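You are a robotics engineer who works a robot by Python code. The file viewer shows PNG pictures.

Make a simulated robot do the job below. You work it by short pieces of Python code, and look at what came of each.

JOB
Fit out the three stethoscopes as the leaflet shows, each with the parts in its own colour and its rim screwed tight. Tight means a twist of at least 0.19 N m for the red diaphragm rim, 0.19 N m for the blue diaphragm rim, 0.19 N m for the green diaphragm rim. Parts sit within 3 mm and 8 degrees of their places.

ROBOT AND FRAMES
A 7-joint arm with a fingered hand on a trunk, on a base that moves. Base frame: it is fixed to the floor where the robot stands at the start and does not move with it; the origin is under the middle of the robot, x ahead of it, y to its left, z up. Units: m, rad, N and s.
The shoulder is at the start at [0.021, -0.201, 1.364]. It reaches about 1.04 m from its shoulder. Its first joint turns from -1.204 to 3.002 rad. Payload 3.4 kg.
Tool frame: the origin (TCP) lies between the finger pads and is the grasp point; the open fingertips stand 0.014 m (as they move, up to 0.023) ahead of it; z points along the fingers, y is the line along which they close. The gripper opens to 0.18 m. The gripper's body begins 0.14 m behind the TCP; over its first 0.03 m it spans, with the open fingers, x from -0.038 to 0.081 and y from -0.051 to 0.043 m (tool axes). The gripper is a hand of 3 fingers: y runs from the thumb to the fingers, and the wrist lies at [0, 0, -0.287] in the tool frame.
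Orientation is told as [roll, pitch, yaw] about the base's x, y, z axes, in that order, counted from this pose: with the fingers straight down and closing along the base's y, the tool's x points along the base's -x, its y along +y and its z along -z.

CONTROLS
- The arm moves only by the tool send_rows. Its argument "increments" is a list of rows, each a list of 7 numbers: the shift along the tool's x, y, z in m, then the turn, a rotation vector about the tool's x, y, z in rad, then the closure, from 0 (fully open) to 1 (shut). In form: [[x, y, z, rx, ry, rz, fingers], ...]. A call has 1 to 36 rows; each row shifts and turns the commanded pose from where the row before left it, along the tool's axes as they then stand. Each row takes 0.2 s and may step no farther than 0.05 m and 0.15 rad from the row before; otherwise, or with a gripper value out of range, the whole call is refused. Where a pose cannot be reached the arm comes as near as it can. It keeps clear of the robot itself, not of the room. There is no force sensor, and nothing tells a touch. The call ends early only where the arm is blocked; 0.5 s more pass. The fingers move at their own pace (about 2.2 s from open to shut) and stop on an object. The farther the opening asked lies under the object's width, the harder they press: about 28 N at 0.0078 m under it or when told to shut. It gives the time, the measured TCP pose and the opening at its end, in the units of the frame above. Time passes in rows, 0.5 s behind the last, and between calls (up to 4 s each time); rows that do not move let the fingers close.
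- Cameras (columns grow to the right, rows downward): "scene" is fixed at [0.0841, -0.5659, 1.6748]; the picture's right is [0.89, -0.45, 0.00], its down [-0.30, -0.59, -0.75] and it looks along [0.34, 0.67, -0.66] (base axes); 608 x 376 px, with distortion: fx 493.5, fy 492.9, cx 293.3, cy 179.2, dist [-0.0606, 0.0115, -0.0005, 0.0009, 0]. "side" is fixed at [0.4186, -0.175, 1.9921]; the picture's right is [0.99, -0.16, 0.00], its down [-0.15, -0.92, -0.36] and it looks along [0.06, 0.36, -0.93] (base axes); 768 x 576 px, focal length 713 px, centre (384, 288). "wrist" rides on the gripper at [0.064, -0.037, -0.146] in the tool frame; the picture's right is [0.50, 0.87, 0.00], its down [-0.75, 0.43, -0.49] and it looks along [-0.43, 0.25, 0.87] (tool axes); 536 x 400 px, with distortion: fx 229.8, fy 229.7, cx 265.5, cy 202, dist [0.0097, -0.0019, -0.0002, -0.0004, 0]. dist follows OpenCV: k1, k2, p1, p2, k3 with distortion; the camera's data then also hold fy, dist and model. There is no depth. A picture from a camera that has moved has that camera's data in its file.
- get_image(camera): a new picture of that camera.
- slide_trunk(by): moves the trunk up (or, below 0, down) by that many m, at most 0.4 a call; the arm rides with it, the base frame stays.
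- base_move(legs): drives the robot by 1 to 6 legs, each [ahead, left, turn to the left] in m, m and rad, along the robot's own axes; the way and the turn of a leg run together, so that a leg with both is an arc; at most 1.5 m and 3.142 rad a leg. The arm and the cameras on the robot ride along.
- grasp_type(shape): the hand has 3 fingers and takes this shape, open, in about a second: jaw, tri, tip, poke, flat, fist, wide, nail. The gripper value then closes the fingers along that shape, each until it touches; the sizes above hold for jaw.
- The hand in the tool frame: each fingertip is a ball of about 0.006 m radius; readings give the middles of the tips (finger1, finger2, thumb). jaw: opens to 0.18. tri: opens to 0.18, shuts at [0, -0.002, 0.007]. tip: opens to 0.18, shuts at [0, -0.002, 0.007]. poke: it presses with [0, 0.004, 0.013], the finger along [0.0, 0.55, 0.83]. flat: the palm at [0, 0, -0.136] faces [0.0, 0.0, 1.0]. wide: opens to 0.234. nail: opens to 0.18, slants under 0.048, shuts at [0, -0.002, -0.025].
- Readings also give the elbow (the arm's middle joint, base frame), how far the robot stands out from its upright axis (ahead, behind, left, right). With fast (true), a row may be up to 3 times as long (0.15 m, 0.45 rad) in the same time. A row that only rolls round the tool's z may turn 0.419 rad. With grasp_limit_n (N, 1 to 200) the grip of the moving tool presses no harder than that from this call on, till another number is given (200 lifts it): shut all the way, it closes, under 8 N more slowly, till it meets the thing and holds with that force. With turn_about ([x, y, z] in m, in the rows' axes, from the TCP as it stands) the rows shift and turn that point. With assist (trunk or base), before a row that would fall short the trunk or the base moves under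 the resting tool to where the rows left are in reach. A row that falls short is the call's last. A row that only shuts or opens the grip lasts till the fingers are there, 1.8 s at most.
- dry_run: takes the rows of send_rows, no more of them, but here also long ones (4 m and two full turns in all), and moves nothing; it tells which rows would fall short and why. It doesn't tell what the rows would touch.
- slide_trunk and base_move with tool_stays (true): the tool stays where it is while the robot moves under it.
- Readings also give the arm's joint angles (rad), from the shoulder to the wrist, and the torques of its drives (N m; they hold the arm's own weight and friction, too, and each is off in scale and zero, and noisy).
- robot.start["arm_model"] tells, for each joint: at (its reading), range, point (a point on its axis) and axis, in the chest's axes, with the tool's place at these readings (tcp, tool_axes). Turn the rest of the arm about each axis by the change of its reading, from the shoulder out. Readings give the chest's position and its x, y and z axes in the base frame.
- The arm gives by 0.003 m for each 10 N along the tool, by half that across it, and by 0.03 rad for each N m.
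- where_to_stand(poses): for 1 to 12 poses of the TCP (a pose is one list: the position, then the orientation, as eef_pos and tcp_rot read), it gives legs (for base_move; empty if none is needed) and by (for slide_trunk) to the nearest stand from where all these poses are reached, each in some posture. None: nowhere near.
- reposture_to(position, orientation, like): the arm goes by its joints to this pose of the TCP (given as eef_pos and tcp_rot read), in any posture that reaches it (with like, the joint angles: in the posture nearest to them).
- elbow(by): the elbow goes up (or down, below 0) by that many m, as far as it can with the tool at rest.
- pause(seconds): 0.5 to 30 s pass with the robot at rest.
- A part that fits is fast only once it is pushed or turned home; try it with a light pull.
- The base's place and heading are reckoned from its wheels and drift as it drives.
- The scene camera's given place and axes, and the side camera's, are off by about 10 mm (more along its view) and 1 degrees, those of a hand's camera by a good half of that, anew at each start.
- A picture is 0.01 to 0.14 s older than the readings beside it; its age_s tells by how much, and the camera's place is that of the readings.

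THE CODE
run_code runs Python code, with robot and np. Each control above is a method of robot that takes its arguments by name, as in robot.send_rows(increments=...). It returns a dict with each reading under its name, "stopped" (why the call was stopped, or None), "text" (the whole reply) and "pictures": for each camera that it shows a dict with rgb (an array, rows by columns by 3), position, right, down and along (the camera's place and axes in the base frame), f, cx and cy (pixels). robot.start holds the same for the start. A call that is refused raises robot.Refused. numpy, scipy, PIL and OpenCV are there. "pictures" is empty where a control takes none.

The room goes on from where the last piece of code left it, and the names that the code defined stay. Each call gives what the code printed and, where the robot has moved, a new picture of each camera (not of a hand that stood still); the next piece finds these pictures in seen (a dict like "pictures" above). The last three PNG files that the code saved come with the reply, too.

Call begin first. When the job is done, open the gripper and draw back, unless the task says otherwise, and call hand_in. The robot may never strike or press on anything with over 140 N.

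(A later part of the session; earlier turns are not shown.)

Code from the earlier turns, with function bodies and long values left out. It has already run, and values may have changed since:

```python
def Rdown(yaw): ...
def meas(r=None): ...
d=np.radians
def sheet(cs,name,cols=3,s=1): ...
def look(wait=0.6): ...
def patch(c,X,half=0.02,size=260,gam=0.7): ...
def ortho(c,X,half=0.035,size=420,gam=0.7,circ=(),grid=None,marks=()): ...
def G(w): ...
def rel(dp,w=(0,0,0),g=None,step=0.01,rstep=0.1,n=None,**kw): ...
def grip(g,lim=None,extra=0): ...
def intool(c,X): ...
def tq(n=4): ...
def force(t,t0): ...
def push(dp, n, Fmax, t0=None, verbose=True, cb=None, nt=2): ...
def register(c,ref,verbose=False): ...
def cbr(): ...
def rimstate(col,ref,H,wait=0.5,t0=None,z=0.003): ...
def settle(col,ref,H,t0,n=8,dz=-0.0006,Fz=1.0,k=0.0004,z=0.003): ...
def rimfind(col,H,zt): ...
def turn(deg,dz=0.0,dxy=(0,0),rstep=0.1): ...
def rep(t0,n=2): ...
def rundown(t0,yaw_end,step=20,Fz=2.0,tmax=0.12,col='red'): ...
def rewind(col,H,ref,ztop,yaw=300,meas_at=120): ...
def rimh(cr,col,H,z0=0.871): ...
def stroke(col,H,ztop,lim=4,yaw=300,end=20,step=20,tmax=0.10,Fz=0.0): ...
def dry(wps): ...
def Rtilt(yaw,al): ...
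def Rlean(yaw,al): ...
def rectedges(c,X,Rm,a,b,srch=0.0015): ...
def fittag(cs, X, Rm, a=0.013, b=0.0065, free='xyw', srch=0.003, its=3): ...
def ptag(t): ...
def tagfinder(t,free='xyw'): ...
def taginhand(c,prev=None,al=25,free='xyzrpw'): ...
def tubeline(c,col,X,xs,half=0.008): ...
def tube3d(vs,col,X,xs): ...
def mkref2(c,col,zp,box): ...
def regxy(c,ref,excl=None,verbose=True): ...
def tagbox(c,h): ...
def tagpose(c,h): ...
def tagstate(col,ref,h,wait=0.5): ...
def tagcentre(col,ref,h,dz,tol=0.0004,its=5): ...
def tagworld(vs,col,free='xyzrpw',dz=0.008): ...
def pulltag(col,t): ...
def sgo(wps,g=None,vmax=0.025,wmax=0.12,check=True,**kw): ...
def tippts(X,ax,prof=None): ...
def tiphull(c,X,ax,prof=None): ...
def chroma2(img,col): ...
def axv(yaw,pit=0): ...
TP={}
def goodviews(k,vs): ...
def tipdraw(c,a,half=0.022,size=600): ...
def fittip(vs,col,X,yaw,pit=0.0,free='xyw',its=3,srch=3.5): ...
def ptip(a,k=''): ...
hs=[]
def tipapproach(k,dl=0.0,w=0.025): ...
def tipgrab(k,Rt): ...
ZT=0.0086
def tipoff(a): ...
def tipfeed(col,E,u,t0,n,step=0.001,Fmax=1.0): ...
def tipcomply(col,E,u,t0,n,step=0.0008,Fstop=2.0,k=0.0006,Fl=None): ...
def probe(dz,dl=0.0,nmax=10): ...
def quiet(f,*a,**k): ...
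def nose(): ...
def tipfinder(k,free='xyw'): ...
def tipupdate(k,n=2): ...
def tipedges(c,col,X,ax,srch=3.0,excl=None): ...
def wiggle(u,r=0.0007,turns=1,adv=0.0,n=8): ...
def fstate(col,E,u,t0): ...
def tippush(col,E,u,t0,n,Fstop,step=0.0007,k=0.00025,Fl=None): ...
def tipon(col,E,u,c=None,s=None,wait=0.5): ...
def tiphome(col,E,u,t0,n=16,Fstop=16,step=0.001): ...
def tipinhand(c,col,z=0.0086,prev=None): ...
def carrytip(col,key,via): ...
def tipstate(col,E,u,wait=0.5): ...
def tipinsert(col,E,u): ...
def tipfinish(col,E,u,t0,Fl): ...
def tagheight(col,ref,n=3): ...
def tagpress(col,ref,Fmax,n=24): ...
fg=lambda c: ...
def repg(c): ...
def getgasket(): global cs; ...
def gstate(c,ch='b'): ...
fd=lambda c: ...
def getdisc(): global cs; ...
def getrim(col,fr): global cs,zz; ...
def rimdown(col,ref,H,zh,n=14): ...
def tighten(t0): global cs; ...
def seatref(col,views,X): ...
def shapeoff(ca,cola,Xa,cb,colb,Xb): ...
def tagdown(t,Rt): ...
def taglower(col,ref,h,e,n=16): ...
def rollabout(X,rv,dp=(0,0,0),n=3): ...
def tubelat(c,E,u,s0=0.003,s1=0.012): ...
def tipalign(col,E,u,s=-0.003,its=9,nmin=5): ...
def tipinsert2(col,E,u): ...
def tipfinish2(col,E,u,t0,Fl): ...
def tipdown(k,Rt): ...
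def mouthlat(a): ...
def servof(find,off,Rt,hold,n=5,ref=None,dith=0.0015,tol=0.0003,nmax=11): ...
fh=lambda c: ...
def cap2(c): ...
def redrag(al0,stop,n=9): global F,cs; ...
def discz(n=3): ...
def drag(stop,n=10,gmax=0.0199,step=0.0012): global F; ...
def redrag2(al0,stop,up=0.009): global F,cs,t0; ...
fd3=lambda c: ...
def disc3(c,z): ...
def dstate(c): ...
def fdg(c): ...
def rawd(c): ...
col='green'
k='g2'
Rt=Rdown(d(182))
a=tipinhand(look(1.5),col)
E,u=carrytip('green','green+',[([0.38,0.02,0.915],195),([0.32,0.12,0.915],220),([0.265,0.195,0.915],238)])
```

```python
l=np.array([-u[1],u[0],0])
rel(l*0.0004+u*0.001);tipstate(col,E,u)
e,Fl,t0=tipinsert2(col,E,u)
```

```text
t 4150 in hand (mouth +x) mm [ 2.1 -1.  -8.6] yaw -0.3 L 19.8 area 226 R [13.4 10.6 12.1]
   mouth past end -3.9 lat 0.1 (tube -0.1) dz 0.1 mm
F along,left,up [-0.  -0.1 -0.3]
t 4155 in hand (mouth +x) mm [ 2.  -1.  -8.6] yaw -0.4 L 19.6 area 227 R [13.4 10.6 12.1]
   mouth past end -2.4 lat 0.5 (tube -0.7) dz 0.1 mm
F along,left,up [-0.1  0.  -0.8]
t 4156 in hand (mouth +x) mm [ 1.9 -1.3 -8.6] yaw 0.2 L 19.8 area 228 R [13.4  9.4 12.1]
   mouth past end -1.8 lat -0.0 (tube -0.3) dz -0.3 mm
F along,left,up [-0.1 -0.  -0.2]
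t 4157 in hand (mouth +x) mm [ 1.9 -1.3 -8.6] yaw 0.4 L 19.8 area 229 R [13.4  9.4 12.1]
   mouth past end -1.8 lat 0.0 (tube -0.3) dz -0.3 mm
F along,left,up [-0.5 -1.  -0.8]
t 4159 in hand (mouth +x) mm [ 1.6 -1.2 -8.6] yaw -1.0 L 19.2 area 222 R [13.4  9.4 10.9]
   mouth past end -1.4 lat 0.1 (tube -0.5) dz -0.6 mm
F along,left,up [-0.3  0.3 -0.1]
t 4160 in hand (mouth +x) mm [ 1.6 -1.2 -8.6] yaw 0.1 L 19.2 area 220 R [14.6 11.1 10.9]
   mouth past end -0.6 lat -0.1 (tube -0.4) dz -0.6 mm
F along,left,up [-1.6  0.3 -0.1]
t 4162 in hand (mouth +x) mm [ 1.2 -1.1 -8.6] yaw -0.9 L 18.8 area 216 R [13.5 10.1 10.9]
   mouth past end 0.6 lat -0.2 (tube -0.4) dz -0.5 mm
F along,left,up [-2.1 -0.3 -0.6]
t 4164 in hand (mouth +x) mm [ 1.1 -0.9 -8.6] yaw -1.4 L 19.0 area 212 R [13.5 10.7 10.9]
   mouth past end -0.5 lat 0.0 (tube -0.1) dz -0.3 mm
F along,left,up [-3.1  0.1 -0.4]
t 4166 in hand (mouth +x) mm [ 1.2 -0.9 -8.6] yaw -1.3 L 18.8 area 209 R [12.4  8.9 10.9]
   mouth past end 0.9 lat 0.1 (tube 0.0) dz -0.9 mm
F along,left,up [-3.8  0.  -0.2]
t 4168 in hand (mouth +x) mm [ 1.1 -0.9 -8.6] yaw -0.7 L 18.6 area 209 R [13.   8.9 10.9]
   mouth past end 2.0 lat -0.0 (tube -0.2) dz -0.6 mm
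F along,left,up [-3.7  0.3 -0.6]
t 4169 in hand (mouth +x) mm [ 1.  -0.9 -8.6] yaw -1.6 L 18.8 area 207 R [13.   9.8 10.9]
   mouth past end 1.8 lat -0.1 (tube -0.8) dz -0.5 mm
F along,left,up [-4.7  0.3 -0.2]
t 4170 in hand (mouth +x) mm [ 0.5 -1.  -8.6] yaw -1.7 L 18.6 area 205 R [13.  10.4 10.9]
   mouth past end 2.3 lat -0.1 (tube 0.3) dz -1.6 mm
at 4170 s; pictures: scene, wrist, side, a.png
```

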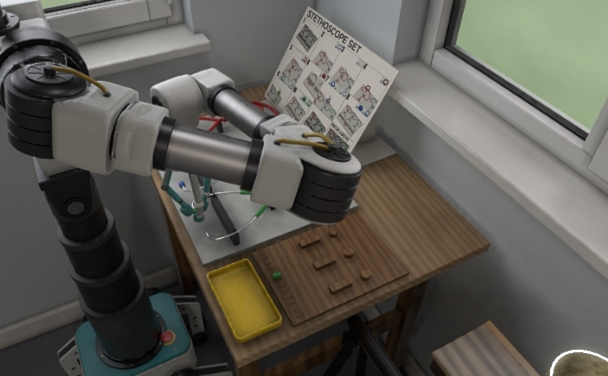

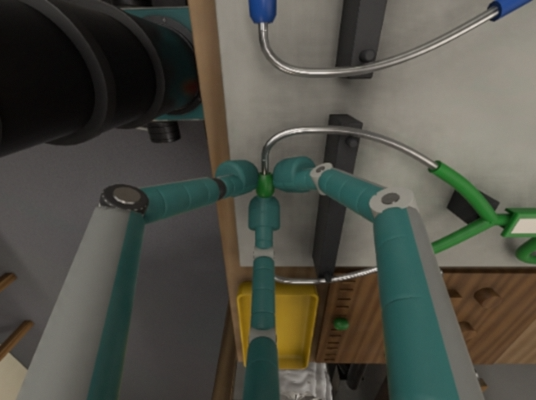

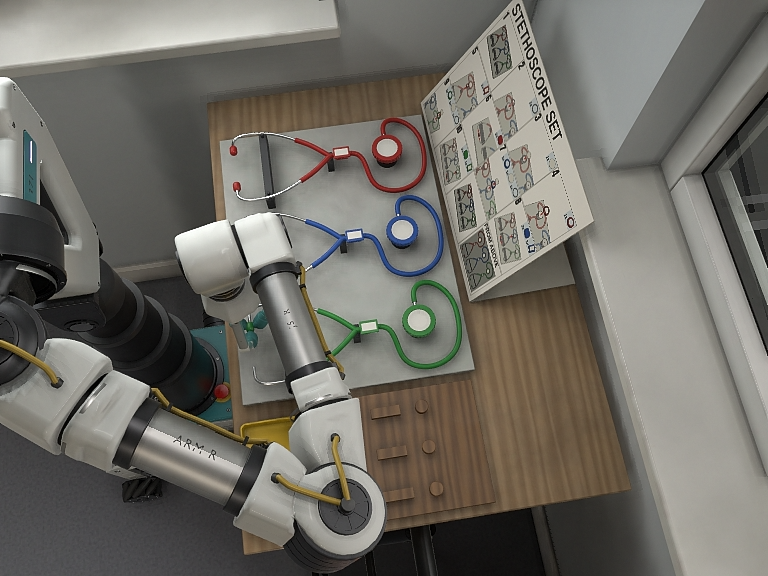

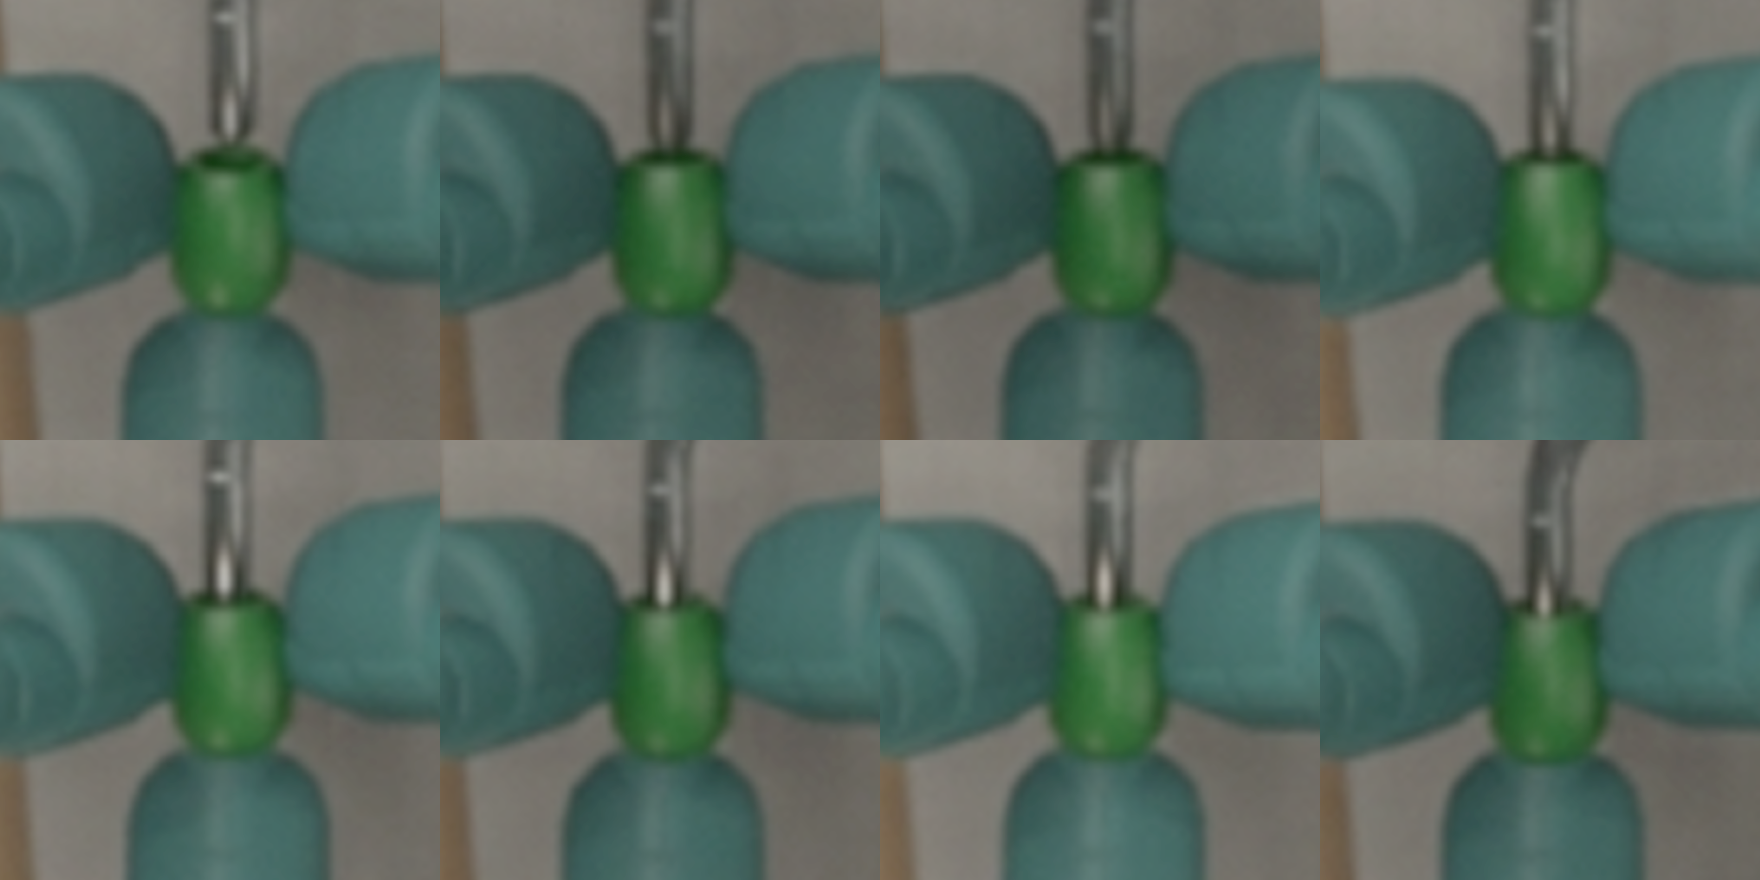

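```python
tipfinish2(col,E,u,t0,Fl)
```

```text
F along,left,up [-5.3  0.3 -0.7]
t 4172 in hand (mouth +x) mm [ 0.3 -1.  -8.6] yaw -2.0 L 18.6 area 204 R [12.3 10.9  9.9]
   mouth past end 2.4 lat -0.0 (tube 0.3) dz -1.8 mm
F along,left,up [-6.3  0.9 -0.7]
t 4174 in hand (mouth +x) mm [-0.  -0.9 -8.6] yaw -1.7 L 18.8 area 204 R [12.3 10.9 10.1]
   mouth past end 2.7 lat -0.1 (tube -0.6) dz -0.9 mm
F along,left,up [-7.1  1.1 -0.5]
t 4175 in hand (mouth +x) mm [-0.2 -1.  -8.6] yaw -2.0 L 18.4 area 202 R [12.3 10.9 10.1]
   mouth past end 3.6 lat -0.2 (tube -0.5) dz -1.0 mm
   tip centre vs tube end: along -3.7 lat -0.8 | rear finger along -22.2 lat 0.8 dz -2.1 | res 0.22 n 58 R [17.9 18.1 16.2]
dz 0.0004274688115412095 lat -0.0006564423076922806
   tip centre vs tube end: along -3.6 lat -0.4 | rear finger along -22.1 lat 0.1 dz -1.5 | res 0.24 n 60 R [17.9 18.1 16.2]
F [ 0.  -0.  -0.1]   tip centre vs tube end: along -3.9 lat -1.2 | rear finger along -21.1 lat 0.6 dz -1.7 | res 0.21 n 58 R [17.9 18.1 16.2]
F [ 0.1  0.2 -0.6]   tip centre vs tube end: along -4.2 lat 0.1 | rear finger along -19.9 lat 0.4 dz -1.3 | res 0.21 n 58 R [17.9 18.1 16.2]
F [-0. -0.  0.]   tip centre vs tube end: along -4.6 lat 0.2 | rear finger along -19.1 lat 0.4 dz -1.0 | res 0.20 n 55 R [17.9 18.1 16.2]
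F [-0.   0.1 -0.5]   tip centre vs tube end: along -4.6 lat 0.3 | rear finger along -18.7 lat -0.2 dz -0.9 | res 0.21 n 57 R [17.9 18.1 16.2]
F [ 0.1  0.2 -0.6]   tip centre vs tube end: along -3.1 lat 0.3 | rear finger along -17.7 lat -0.3 dz -1.7 | res 0.12 n 50 R [17.9 18.1 16.2]
F [-0.   0.  -0.3]   tip centre vs tube end: along -4.3 lat -0.9 | rear finger along -16.8 lat 0.1 dz -2.3 | res 0.15 n 49 R [17.9 18.1 16.2]
F [-0.   0.1 -0.5]   tip centre vs tube end: along -4.6 lat -1.0 | rear finger along -15.6 lat -0.2 dz -1.6 | res 0.12 n 47 R [17.9 18.1 16.2]
F [-0.4  0.5 -1.2]   tip centre vs tube end: along -4.6 lat 0.1 | rear finger along -15.0 lat -0.5 dz -0.8 | res 0.14 n 47 R [17.9 18.8 16.2]
F [-0.7  0.1 -0.6]   tip centre vs tube end: along -4.2 lat -0.7 | rear finger along -14.8 lat -0.2 dz -1.4 | res 0.11 n 46 R [17.9 18.7 16.2]
F [-2.   0.1 -0. ]   tip centre vs tube end: along -3.7 lat -0.3 | rear finger along -13.4 lat -0.3 dz -2.4 | res 0.13 n 44 R [17.9 18.2 16.2]
F [-3.7  0.2  0.1]   tip centre vs tube end: along -3.8 lat -0.5 | rear finger along -13.3 lat -0.2 dz -2.8 | res 0.14 n 43 R [17.9 18.4 16.2]
F [-5.1  0.1 -0.8]   tip centre vs tube end: along -4.4 lat -0.0 | rear finger along -12.1 lat -0.2 dz -1.7 | res 0.15 n 43 R [17.9 18.2 16.2]
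F [-7.  -0.  -0.7]   tip centre vs tube end: along -4.2 lat -0.3 | rear finger along -11.7 lat 0.0 dz -1.6 | res 0.12 n 44 R [17.9 18.  16.2]
F [-8. -0. -1.]   tip centre vs tube end: along -3.8 lat -0.4 | rear finger along -12.1 lat 0.5 dz -1.7 | res 0.13 n 43 R [17.9 18.4 16.2]
F [-9.4 -0.  -0.8]   tip centre vs tube end: along -2.3 lat -0.0 | rear finger along -12.6 lat 0.4 dz -2.0 | res 0.14 n 43 R [17.9 18.8 16.2]
F [-8.4  0.3 -1.8]   tip centre vs tube end: along 1.8 lat -0.4 | rear finger along -12.2 lat 0.2 dz -0.7 | res 0.22 n 44 R [17.9 16.2 16.2]
F [-6.6  0.5 -0.8]   tip centre vs tube end: along 1.5 lat 0.7 | rear finger along -12.6 lat -0.3 dz -0.8 | res 0.15 n 43 R [17.9 17.4 16.2]
F [-6.1  0.5 -0.6]   tip centre vs tube end: along 1.9 lat -0.6 | rear finger along -11.9 lat 0.1 dz -1.0 | res 0.23 n 44 R [17.9 17.6 16.2]
F [-8.   0.4 -0.4]   tip centre vs tube end: along 1.7 lat -0.3 | rear finger along -12.8 lat -0.1 dz -0.3 | res 0.19 n 44 R [17.9 19.7 16.2]
F [-9.5  0.4 -0.6]   tip centre vs tube end: along 2.3 lat -0.1 | rear finger along -12.5 lat -0.2 dz -0.3 | res 0.17 n 43 R [17.9 19.7 16.2]
F [-11.2   0.6  -0.5]   tip centre vs tube end: along 2.4 lat -0.2 | rear finger along -12.2 lat -0.2 dz -0.4 | res 0.17 n 42 R [17.9 19.3 16.2]
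F [-13.7   0.4  -0.7]   tip centre vs tube end: along 2.3 lat 0.2 | rear finger along -11.4 lat 0.2 dz -0.0 | res 0.18 n 41 R [17.9 19.1 16.2]
   tip centre vs tube end: along 2.0 lat -0.4 | rear finger along -22.2 lat 0.7 dz 28.0 | res 0.20 n 61 R [21.  22.2 21.2]
at 4224 s; pictures: scene, wrist, side, a.png
```

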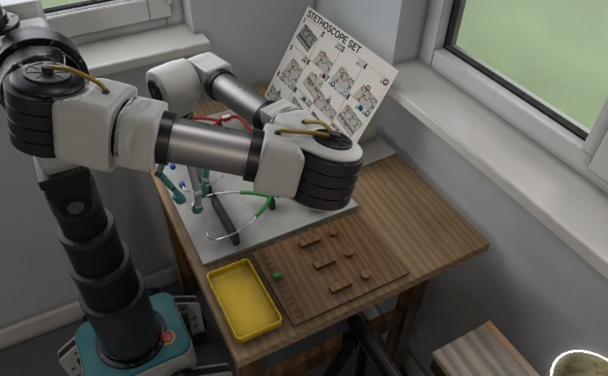

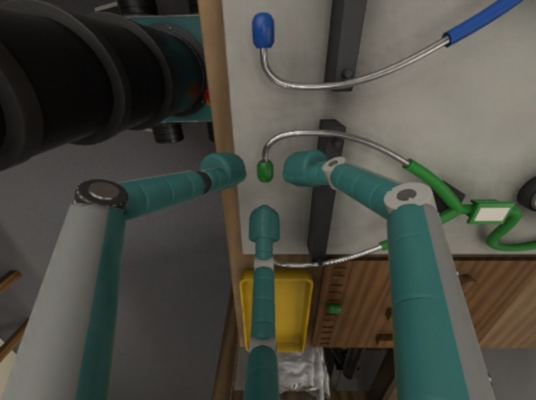

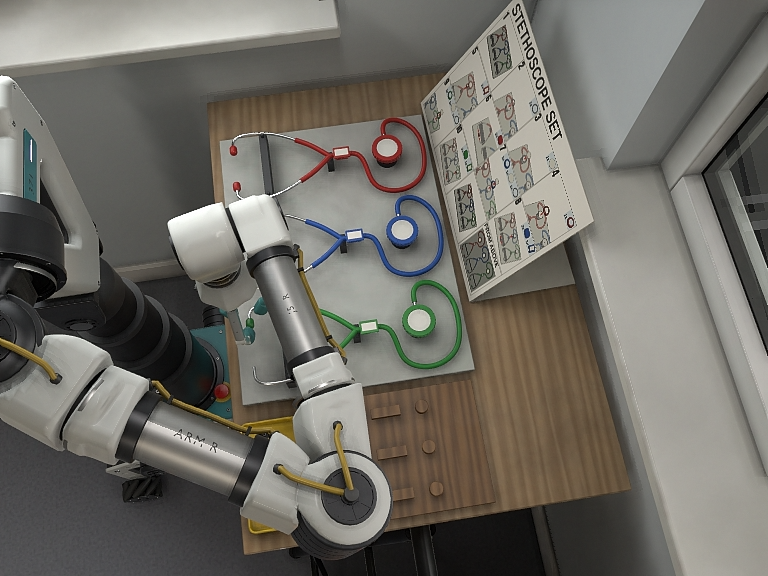

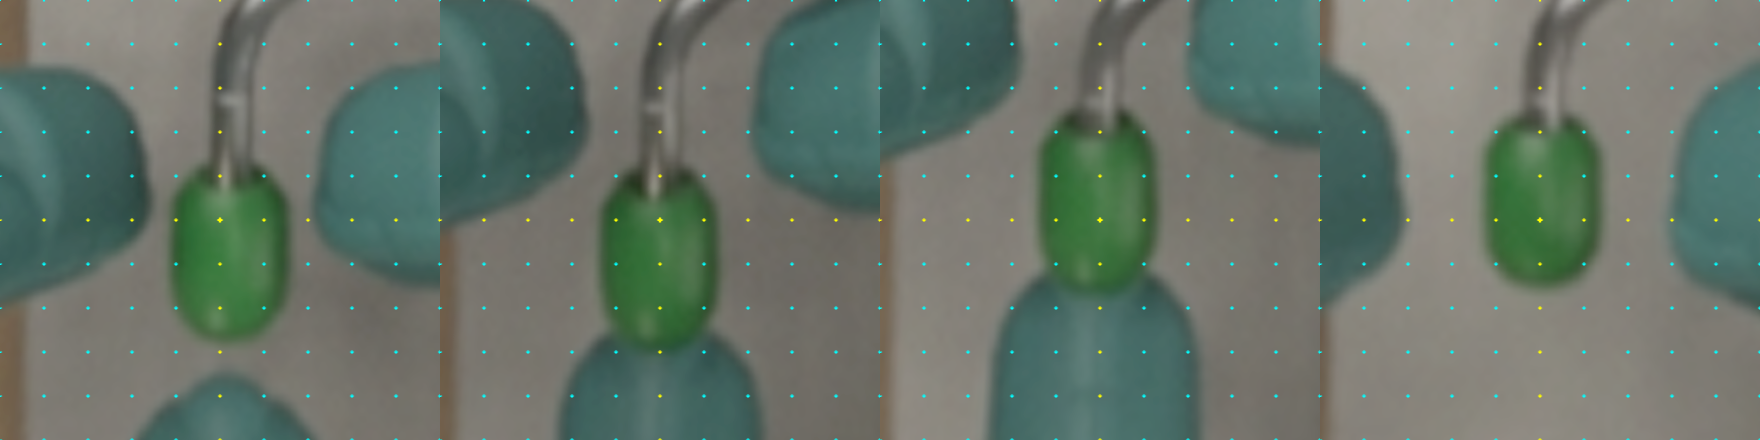

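```python
p,R=meas()
sgo([(np.r_[p[:2],0.92],R),(np.array([0.33,0.09,0.92]),Rdown(d(190))),(np.array([0.3544,-0.0033,0.90]),Rdown(d(148)))],vmax=0.025,wmax=0.12)
k='g1';print(np.degrees(TP[k]['yaw']),TP[k]['z'])
c1=look(0.5)
Rt=tipapproach(k,0,w=0.023)
c=look(0.5)
a=fittip([c],'green',np.r_[TP[k]['X'][:2],TP[k]['z']],TP[k]['yaw'],srch=4);ptip(a,k)
Xk=np.r_[TP[k]['X'][:2],0.8315]
tipsw=[np.r_[TP[k]['X'][:2],0]+Rt@t_ for t_ in c['tips']]
sheet([ortho(c1,Xk,0.045,600,grid=0.005,marks=tipsw),ortho(c,TP[k]['X'],0.025,600,grid=0.005),tipdraw(c,a,size=600)],'a.png',3)
```

```text
-2.166109021281465 0.8346
  g1 [ 0.3537 -0.0036  0.8346] yaw -2.1 pit -0.0 res 0.35 n 64 bias -0.16
servo err mm [ -2.3   -0.94 -14.1 ] rot [0.0016 0.0051 0.0017]
  g1 [ 0.3545 -0.003   0.8346] yaw -0.8 pit -0.0 res 0.39 n 58 bias -0.13
servo err mm [ 1.05 -1.47  0.61] rot [0.0007 0.0041 0.0017]
  g1 [ 0.3544 -0.0034  0.8346] yaw -2.2 pit -0.0 res 0.28 n 64 bias -0.14
servo err mm [ 0.29 -0.28  0.3 ] rot [-0.0007  0.0065  0.0017]
g1 [ 0.3544 -0.0034  0.8346] yaw -2.4 pit -0.0 res 0.21 n 64 bias -0.09
at 4236 s; pictures: scene, wrist, side, a.png
```

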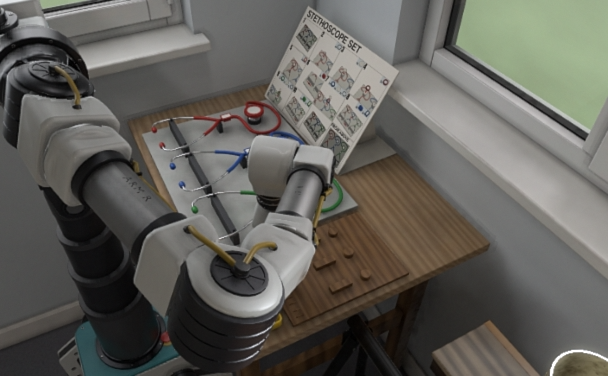

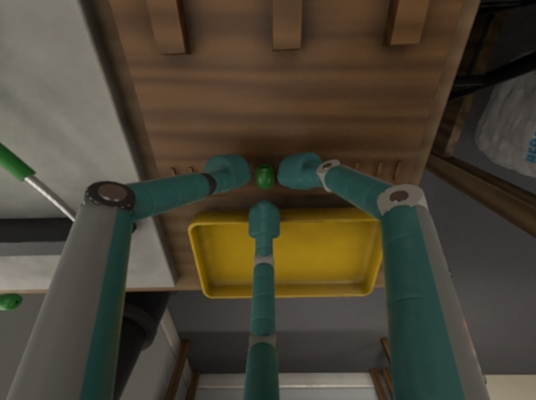

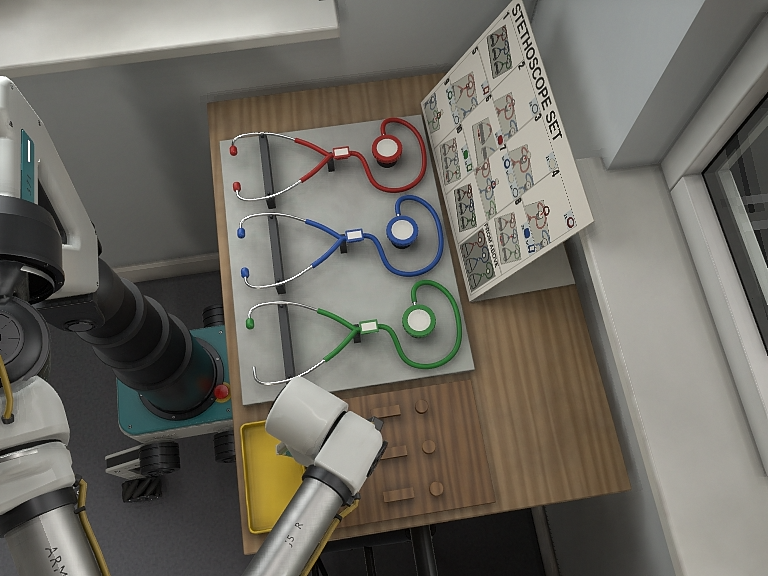

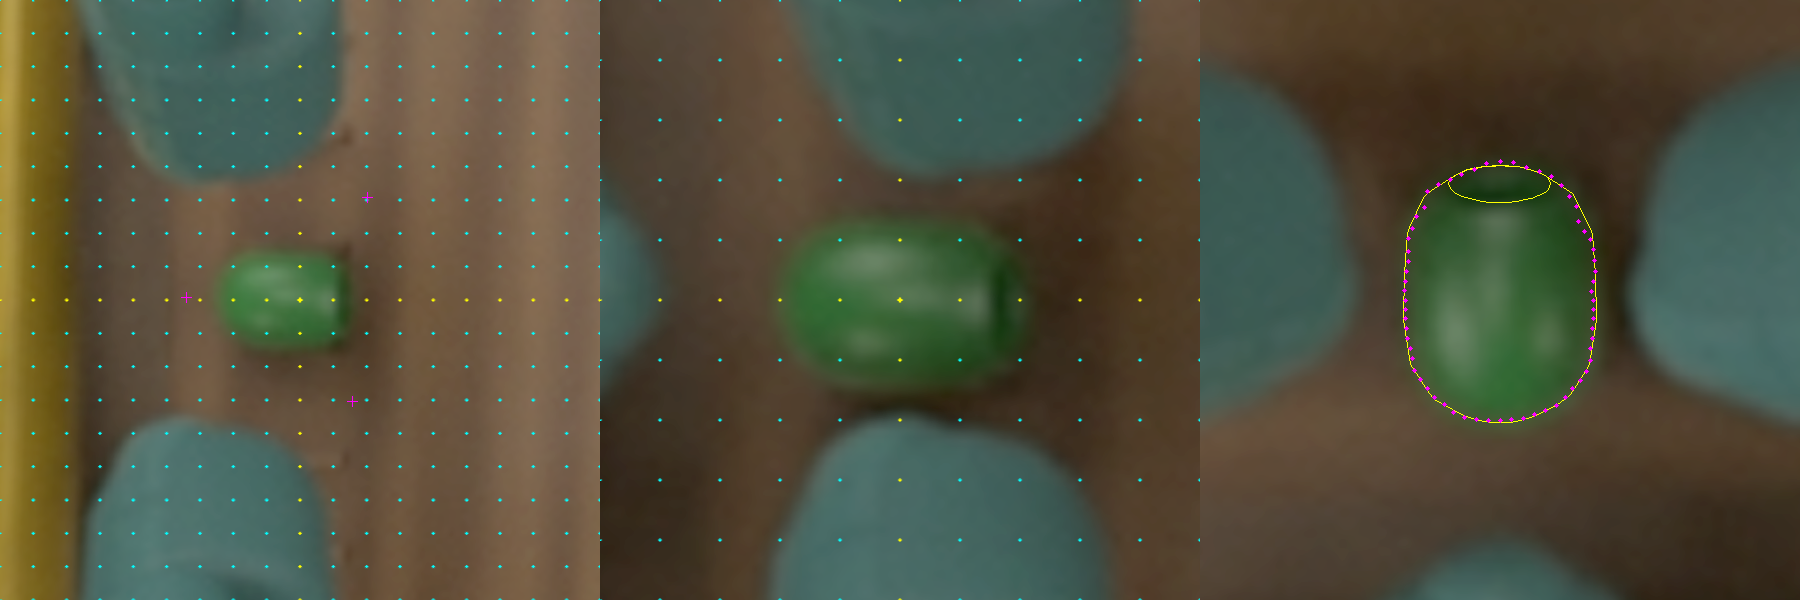

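```python
Rt=tipupdate(k)
a=tipgrab(k,Rt)
```

```text
g1 [ 0.3544 -0.0034  0.8346] yaw -1.9 pit -0.0 res 0.20 n 64 bias -0.10
  g1 [ 0.3544 -0.0034  0.8346] yaw -1.6 pit -0.0 res 0.25 n 64 bias -0.10
servo err mm [ -0.3   -0.02 -12.2 ] rot [-0.0007  0.0065 -0.0007]
  g1 [ 0.3548 -0.0038  0.8346] yaw -1.6 pit -0.0 res 0.49 n 63 bias 0.23
servo err mm [-0.72 -0.38 -0.21] rot [-0.0002  0.0064 -0.0005]
  g1 [ 0.3537 -0.0034  0.8346] yaw -3.9 pit -0.0 res 0.38 n 64 bias 0.30
servo err mm [0.13 0.47 0.1 ] rot [-0.0004  0.0053 -0.0013]
0 P [ 0.3527 -0.003   0.8433] F [ 0.   0.1 -0.2] t7 0.15 
1 P [ 0.3525 -0.0045  0.8434] F [ 0.   0.2 -0.2] t7 0.15 
2 P [ 0.3525 -0.0044  0.8434] F [0.1 0.  0.1] t7 0.14 
3 P [ 0.3524 -0.0051  0.8424] F [ 0.1  0.  -0.3] t7 0.14 
4 P [ 0.3524 -0.0051  0.8425] F [ 0.   0.1 -0.2] t7 0.13 
5 P [ 0.3526 -0.0035  0.8431] F [0.1 0.2 0.2] t7 0.12 
6 P [ 0.3528 -0.0033  0.843 ] F [-0.8 -0.3  3.1] t7 0.15 
[-0.458  -0.0354  3.4003]
  g1 [ 0.3545 -0.0036  0.8346] yaw -2.0 pit -0.0 res 0.27 n 59 bias 0.36
in tool [ 0.8 -0.3  7.7]
TCP z 0.8422580080965855
t 4254 in hand (mouth +x) mm [-0.   0.2 -8.6] yaw -0.3 L 20.8 area 248 R [17.2 18.6 18.6]
t 4256 in hand (mouth +x) mm [-0.1 -0.2 -8.6] yaw -3.0 L 20.6 area 250 R [13.9 12.2 13.1]
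t 4258 in hand (mouth +x) mm [-0.1 -0.4 -8.6] yaw -3.5 L 20.6 area 251 R [13.9 12.2 13.1]
t 4259 in hand (mouth +x) mm [-0.2 -0.3 -8.6] yaw -3.3 L 20.8 area 253 R [13.9 12.2 13.1]
at 4259 s; pictures: scene, wrist, side, a.png
```

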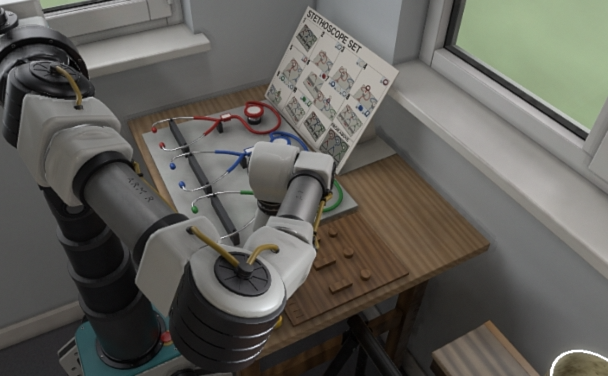

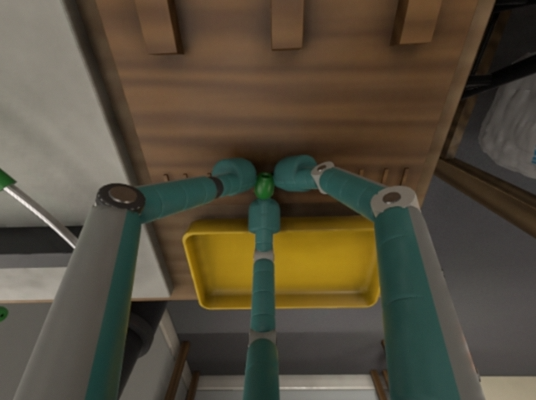

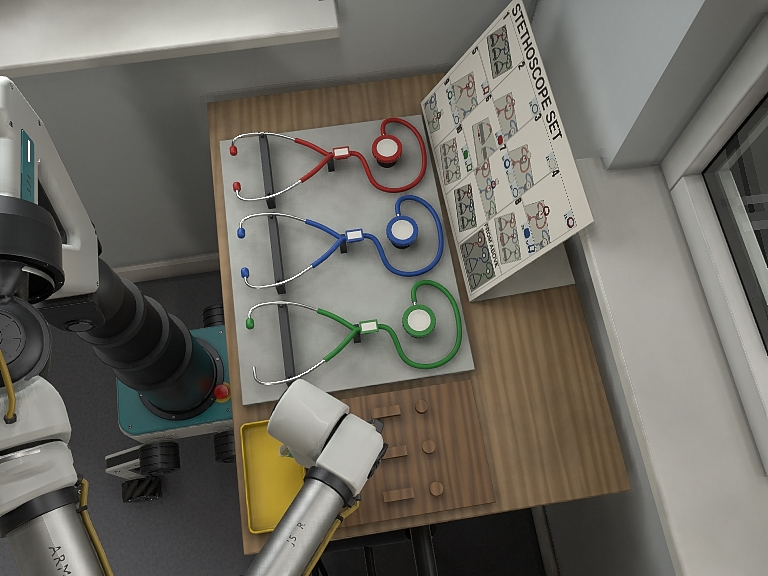

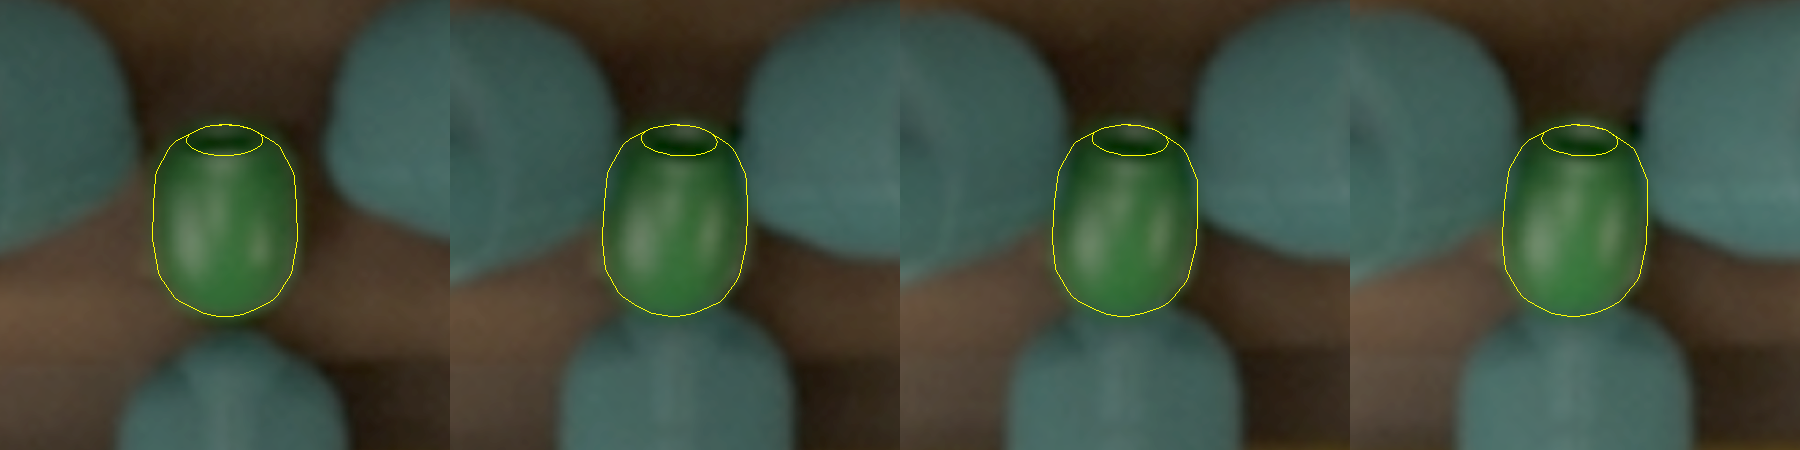

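```python
sheet([patch(x['ct'],np.array([0.0,0,-ZT]),0.016,600,gam=0.55) for x in (hs[0],hs[1],hs[-1])],'a.png',3)
for x in (hs[0],hs[-1]):
    b=fittip([x['ct']],'green',x['X'],0.0,free='xyw',srch=3);ptip(b,'in hand')
```

```text
in hand [ 0.0004 -0.0001 -0.0086] yaw 0.0 pit -0.0 res 0.27 n 59 bias 0.43
in hand [ 0.0005 -0.0005 -0.0086] yaw -4.8 pit -0.0 res 0.79 n 24 bias 0.54
at 4259 s; pictures: a.png
```

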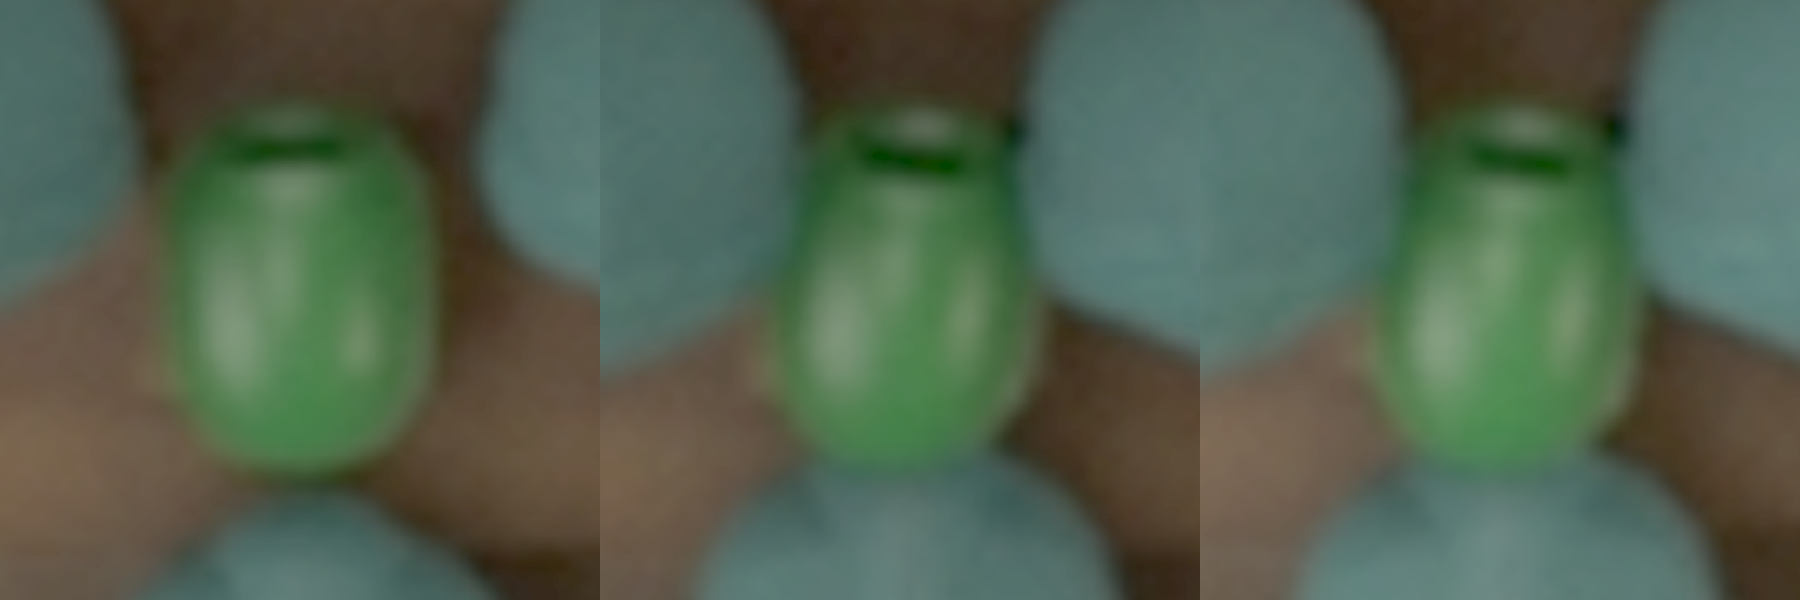

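```python
hit,t0,F=push([0,0,-0.0007],8,0.7)
grip(G(0.024),lim=1.5,extra=2)
c=look(0.5);X=tipfinder(k)(c);print('in tool',(intool(c,X)*1000).round(1));a=tipinhand(c,col)
sheet([patch(a['ct'],np.array([0.0,0,-ZT]),0.02,600,gam=0.55)],'a.png',1)
```

```text
0 P [ 0.3526 -0.0027  0.8455] F [-0.1 -0.1  0.1] t7 0.18 
1 P [ 0.3533 -0.004   0.8438] F [-0.1 -0.1 -0.2] t7 0.15 
2 P [ 0.3528 -0.0046  0.8438] F [0.2 0.7 1.1] t7 0.13 
  g1 [ 0.3542 -0.003   0.8346] yaw -11.6 pit -0.0 res 0.31 n 62 bias 0.25
in tool [ 0.5 -1.9  8.6]
t 4267 in hand (mouth +x) mm [ 1.2  1.5 -8.6] yaw -4.0 L 20.0 area 238 R [19.  18.7 17.8]
at 4267 s; pictures: scene, wrist, side, a.png
```

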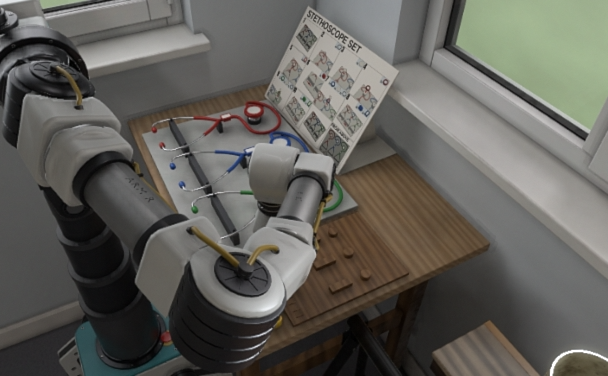

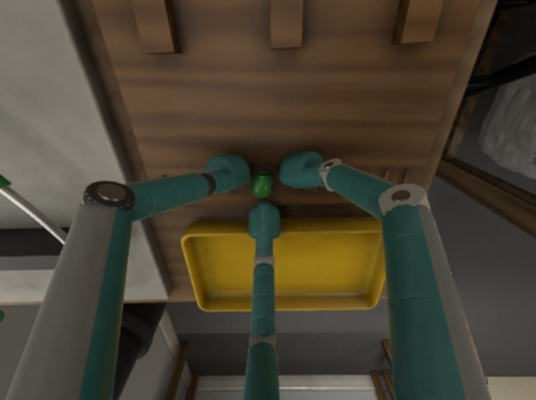

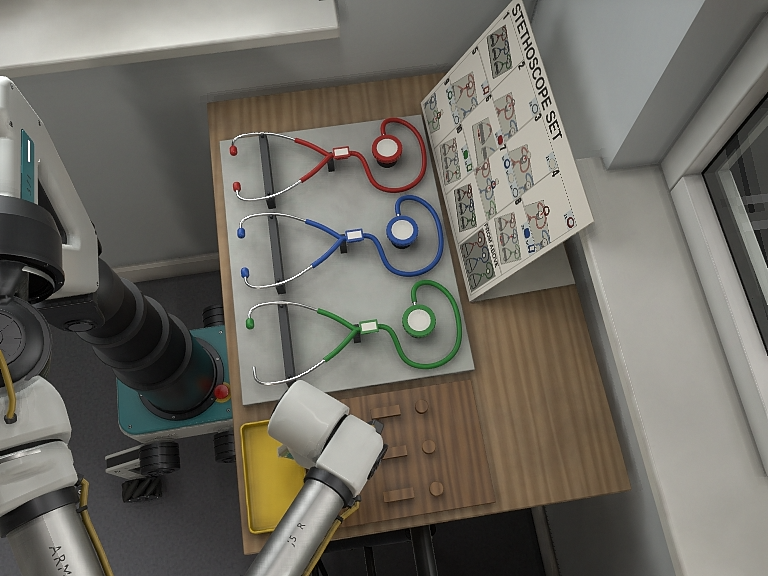

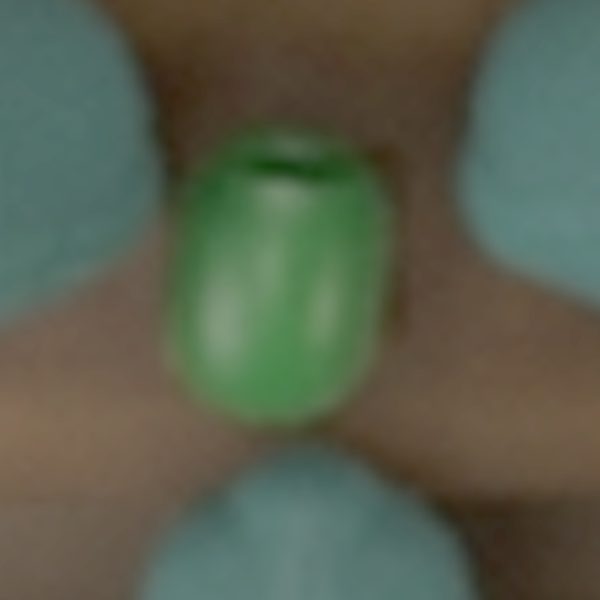

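```python
rel([-0.0005,0.0012,0.006],step=0.002)
TP[k]['yaw']=d(-10)
Rt=tipupdate(k,3)
ax=axv(TP[k]['yaw']);l_=np.array([-ax[1],ax[0],0])
c,e=servof(tipfinder(k),-0.0021*ax+0.0003*l_+np.array([0,0,0.0045]),Rt,(0,0,0.007),n=3,nmax=6,dith=0.001,tol=0.0004)
a=tipinhand(look(0.5),col)
t0=tq(3)
for i in range(10):
    c=look(0);X=tipfinder(k)(c);e=X-0.0021*ax+0.0003*l_-c['P']
    rel(np.r_[e[:2]*0.5,-0.0007]);F=force(tq(2),t0);print(i,meas()[0],F.round(1),(e[:2]*1e3).round(1))
    if F[2]>0.6 or meas()[0][2]<0.8428: break
c=look(0.5);X=tipfinder(k)(c);print('in tool',(intool(c,X)*1000).round(1));a=tipinhand(c,col)
sheet([patch(a['ct'],np.array([0.0,0,-ZT]),0.02,600,gam=0.55)],'a.png',1)
```

```text
g1 [ 0.3556 -0.0026  0.8346] yaw -7.7 pit -0.0 res 0.45 n 64 bias 0.10
  g1 [ 0.3557 -0.0027  0.8346] yaw -9.0 pit -0.0 res 0.43 n 64 bias 0.08
servof err mm [ 0.69  0.95 -3.38] rot [ 0.0015  0.0057 -0.1165] 1
  g1 [ 0.3551 -0.0029  0.8346] yaw -11.7 pit -0.0 res 0.46 n 60 bias 0.08
servof err mm [-0.07 -0.7  -0.89] rot [-0.0005 -0.0092 -0.0059] 2
  g1 [ 0.3546 -0.0026  0.8346] yaw -11.8 pit -0.0 res 0.43 n 64 bias -0.07
servof err mm [0.06 0.39 0.05] rot [ 0.0023 -0.0006  0.0026] 3
t 4273 in hand (mouth +x) mm [ 3.6  0.1 -8.6] yaw -0.8 L 19.2 area 223 R [19.  18.7 17.8]
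  g1 [ 0.3534 -0.003   0.8346] yaw -11.6 pit -0.0 res 0.48 n 64 bias 0.01
0 [ 0.3521 -0.0027  0.8453] [ 0.   0.1 -0.2] [0.1 0.3]
  g1 [ 0.3542 -0.0026  0.8346] yaw -9.9 pit -0.0 res 0.48 n 64 bias 0.19
1 [ 0.3521 -0.0027  0.8453] [-0.   0.1 -0.3] [-0.4  0. ]
  g1 [ 0.3543 -0.0027  0.8346] yaw -9.9 pit -0.0 res 0.47 n 63 bias 0.14
2 [ 0.3525 -0.0017  0.844 ] [-0.1  0.   0.4] [-0.5  0. ]
  g1 [ 0.3546 -0.0028  0.8346] yaw -11.1 pit -0.0 res 0.49 n 64 bias 0.25
3 [ 0.3524 -0.0024  0.845 ] [-0.  -0.1  0.1] [-0.  -0.1]
  g1 [ 0.3546 -0.0029  0.8346] yaw -10.2 pit -0.0 res 0.45 n 62 bias 0.17
4 [ 0.3532 -0.0028  0.8433] [0.3 0.2 0.6] [-0.2 -0.5]
  g1 [ 0.3552 -0.0036  0.8346] yaw -10.5 pit -0.0 res 0.45 n 64 bias 0.18
in tool [ 2.1 -1.   8.3]
t 4282 in hand (mouth +x) mm [ 2.2 -0.1 -8.6] yaw -0.2 L 20.0 area 238 R [18.9 17.5 17.8]
at 4282 s; pictures: scene, wrist, side, a.png
```

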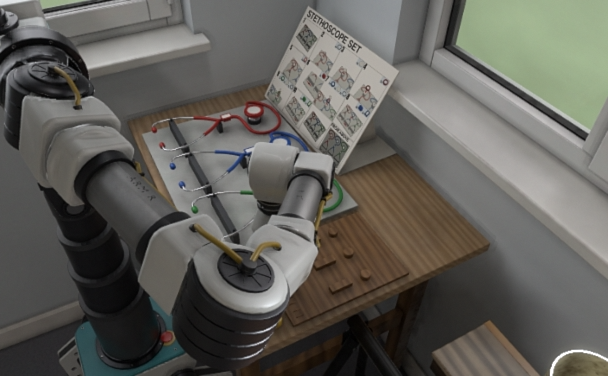

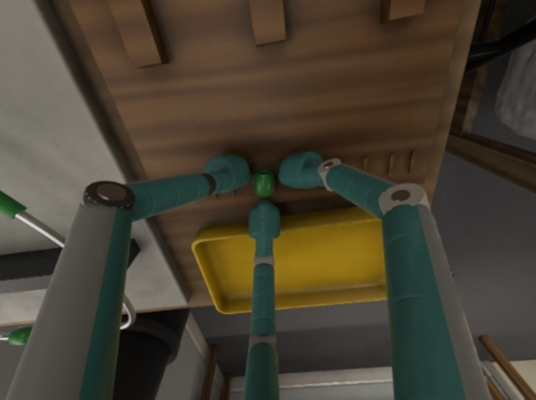

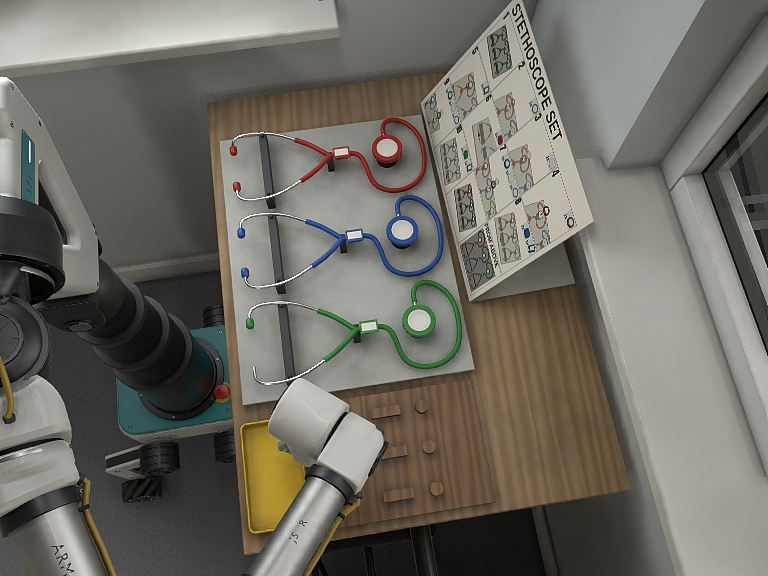

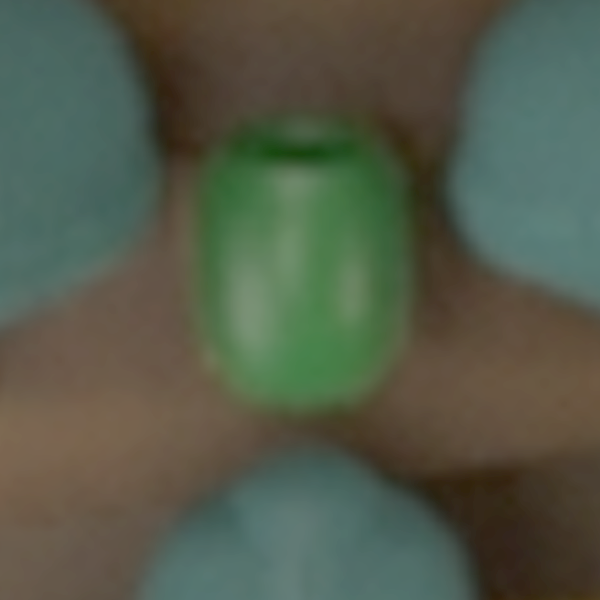

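```python
hs.clear()
grip(1.0,lim=1.5,extra=2)
a=tipinhand(look(),col)
rel([0,0,0.004],step=0.001)
a=tipinhand(look(),col);a=tipinhand(look(1.5),col)
grip(1.0,lim=3,extra=1)
a=tipinhand(look(1.5),col)
sheet([patch(x['ct'],np.array([0.0,0,-ZT]),0.02,450,gam=0.55) for x in hs],'a.png',4)
```

```text
t 4284 in hand (mouth +x) mm [ 1.7 -0.9 -8.6] yaw 0.5 L 20.6 area 251 R [14.1 11.7 12.8]
t 4286 in hand (mouth +x) mm [ 2.1 -1.2 -8.6] yaw 1.4 L 20.6 area 248 R [14.4 11.6 11.9]
t 4287 in hand (mouth +x) mm [ 1.9 -1.1 -8.6] yaw 0.3 L 21.0 area 252 R [13.6 11.6 11.9]
t 4290 in hand (mouth +x) mm [ 1.9 -1.4 -8.6] yaw 0.2 L 20.6 area 250 R [14.3 10.3 12. ]
at 4290 s; pictures: scene, wrist, side, a.png
```

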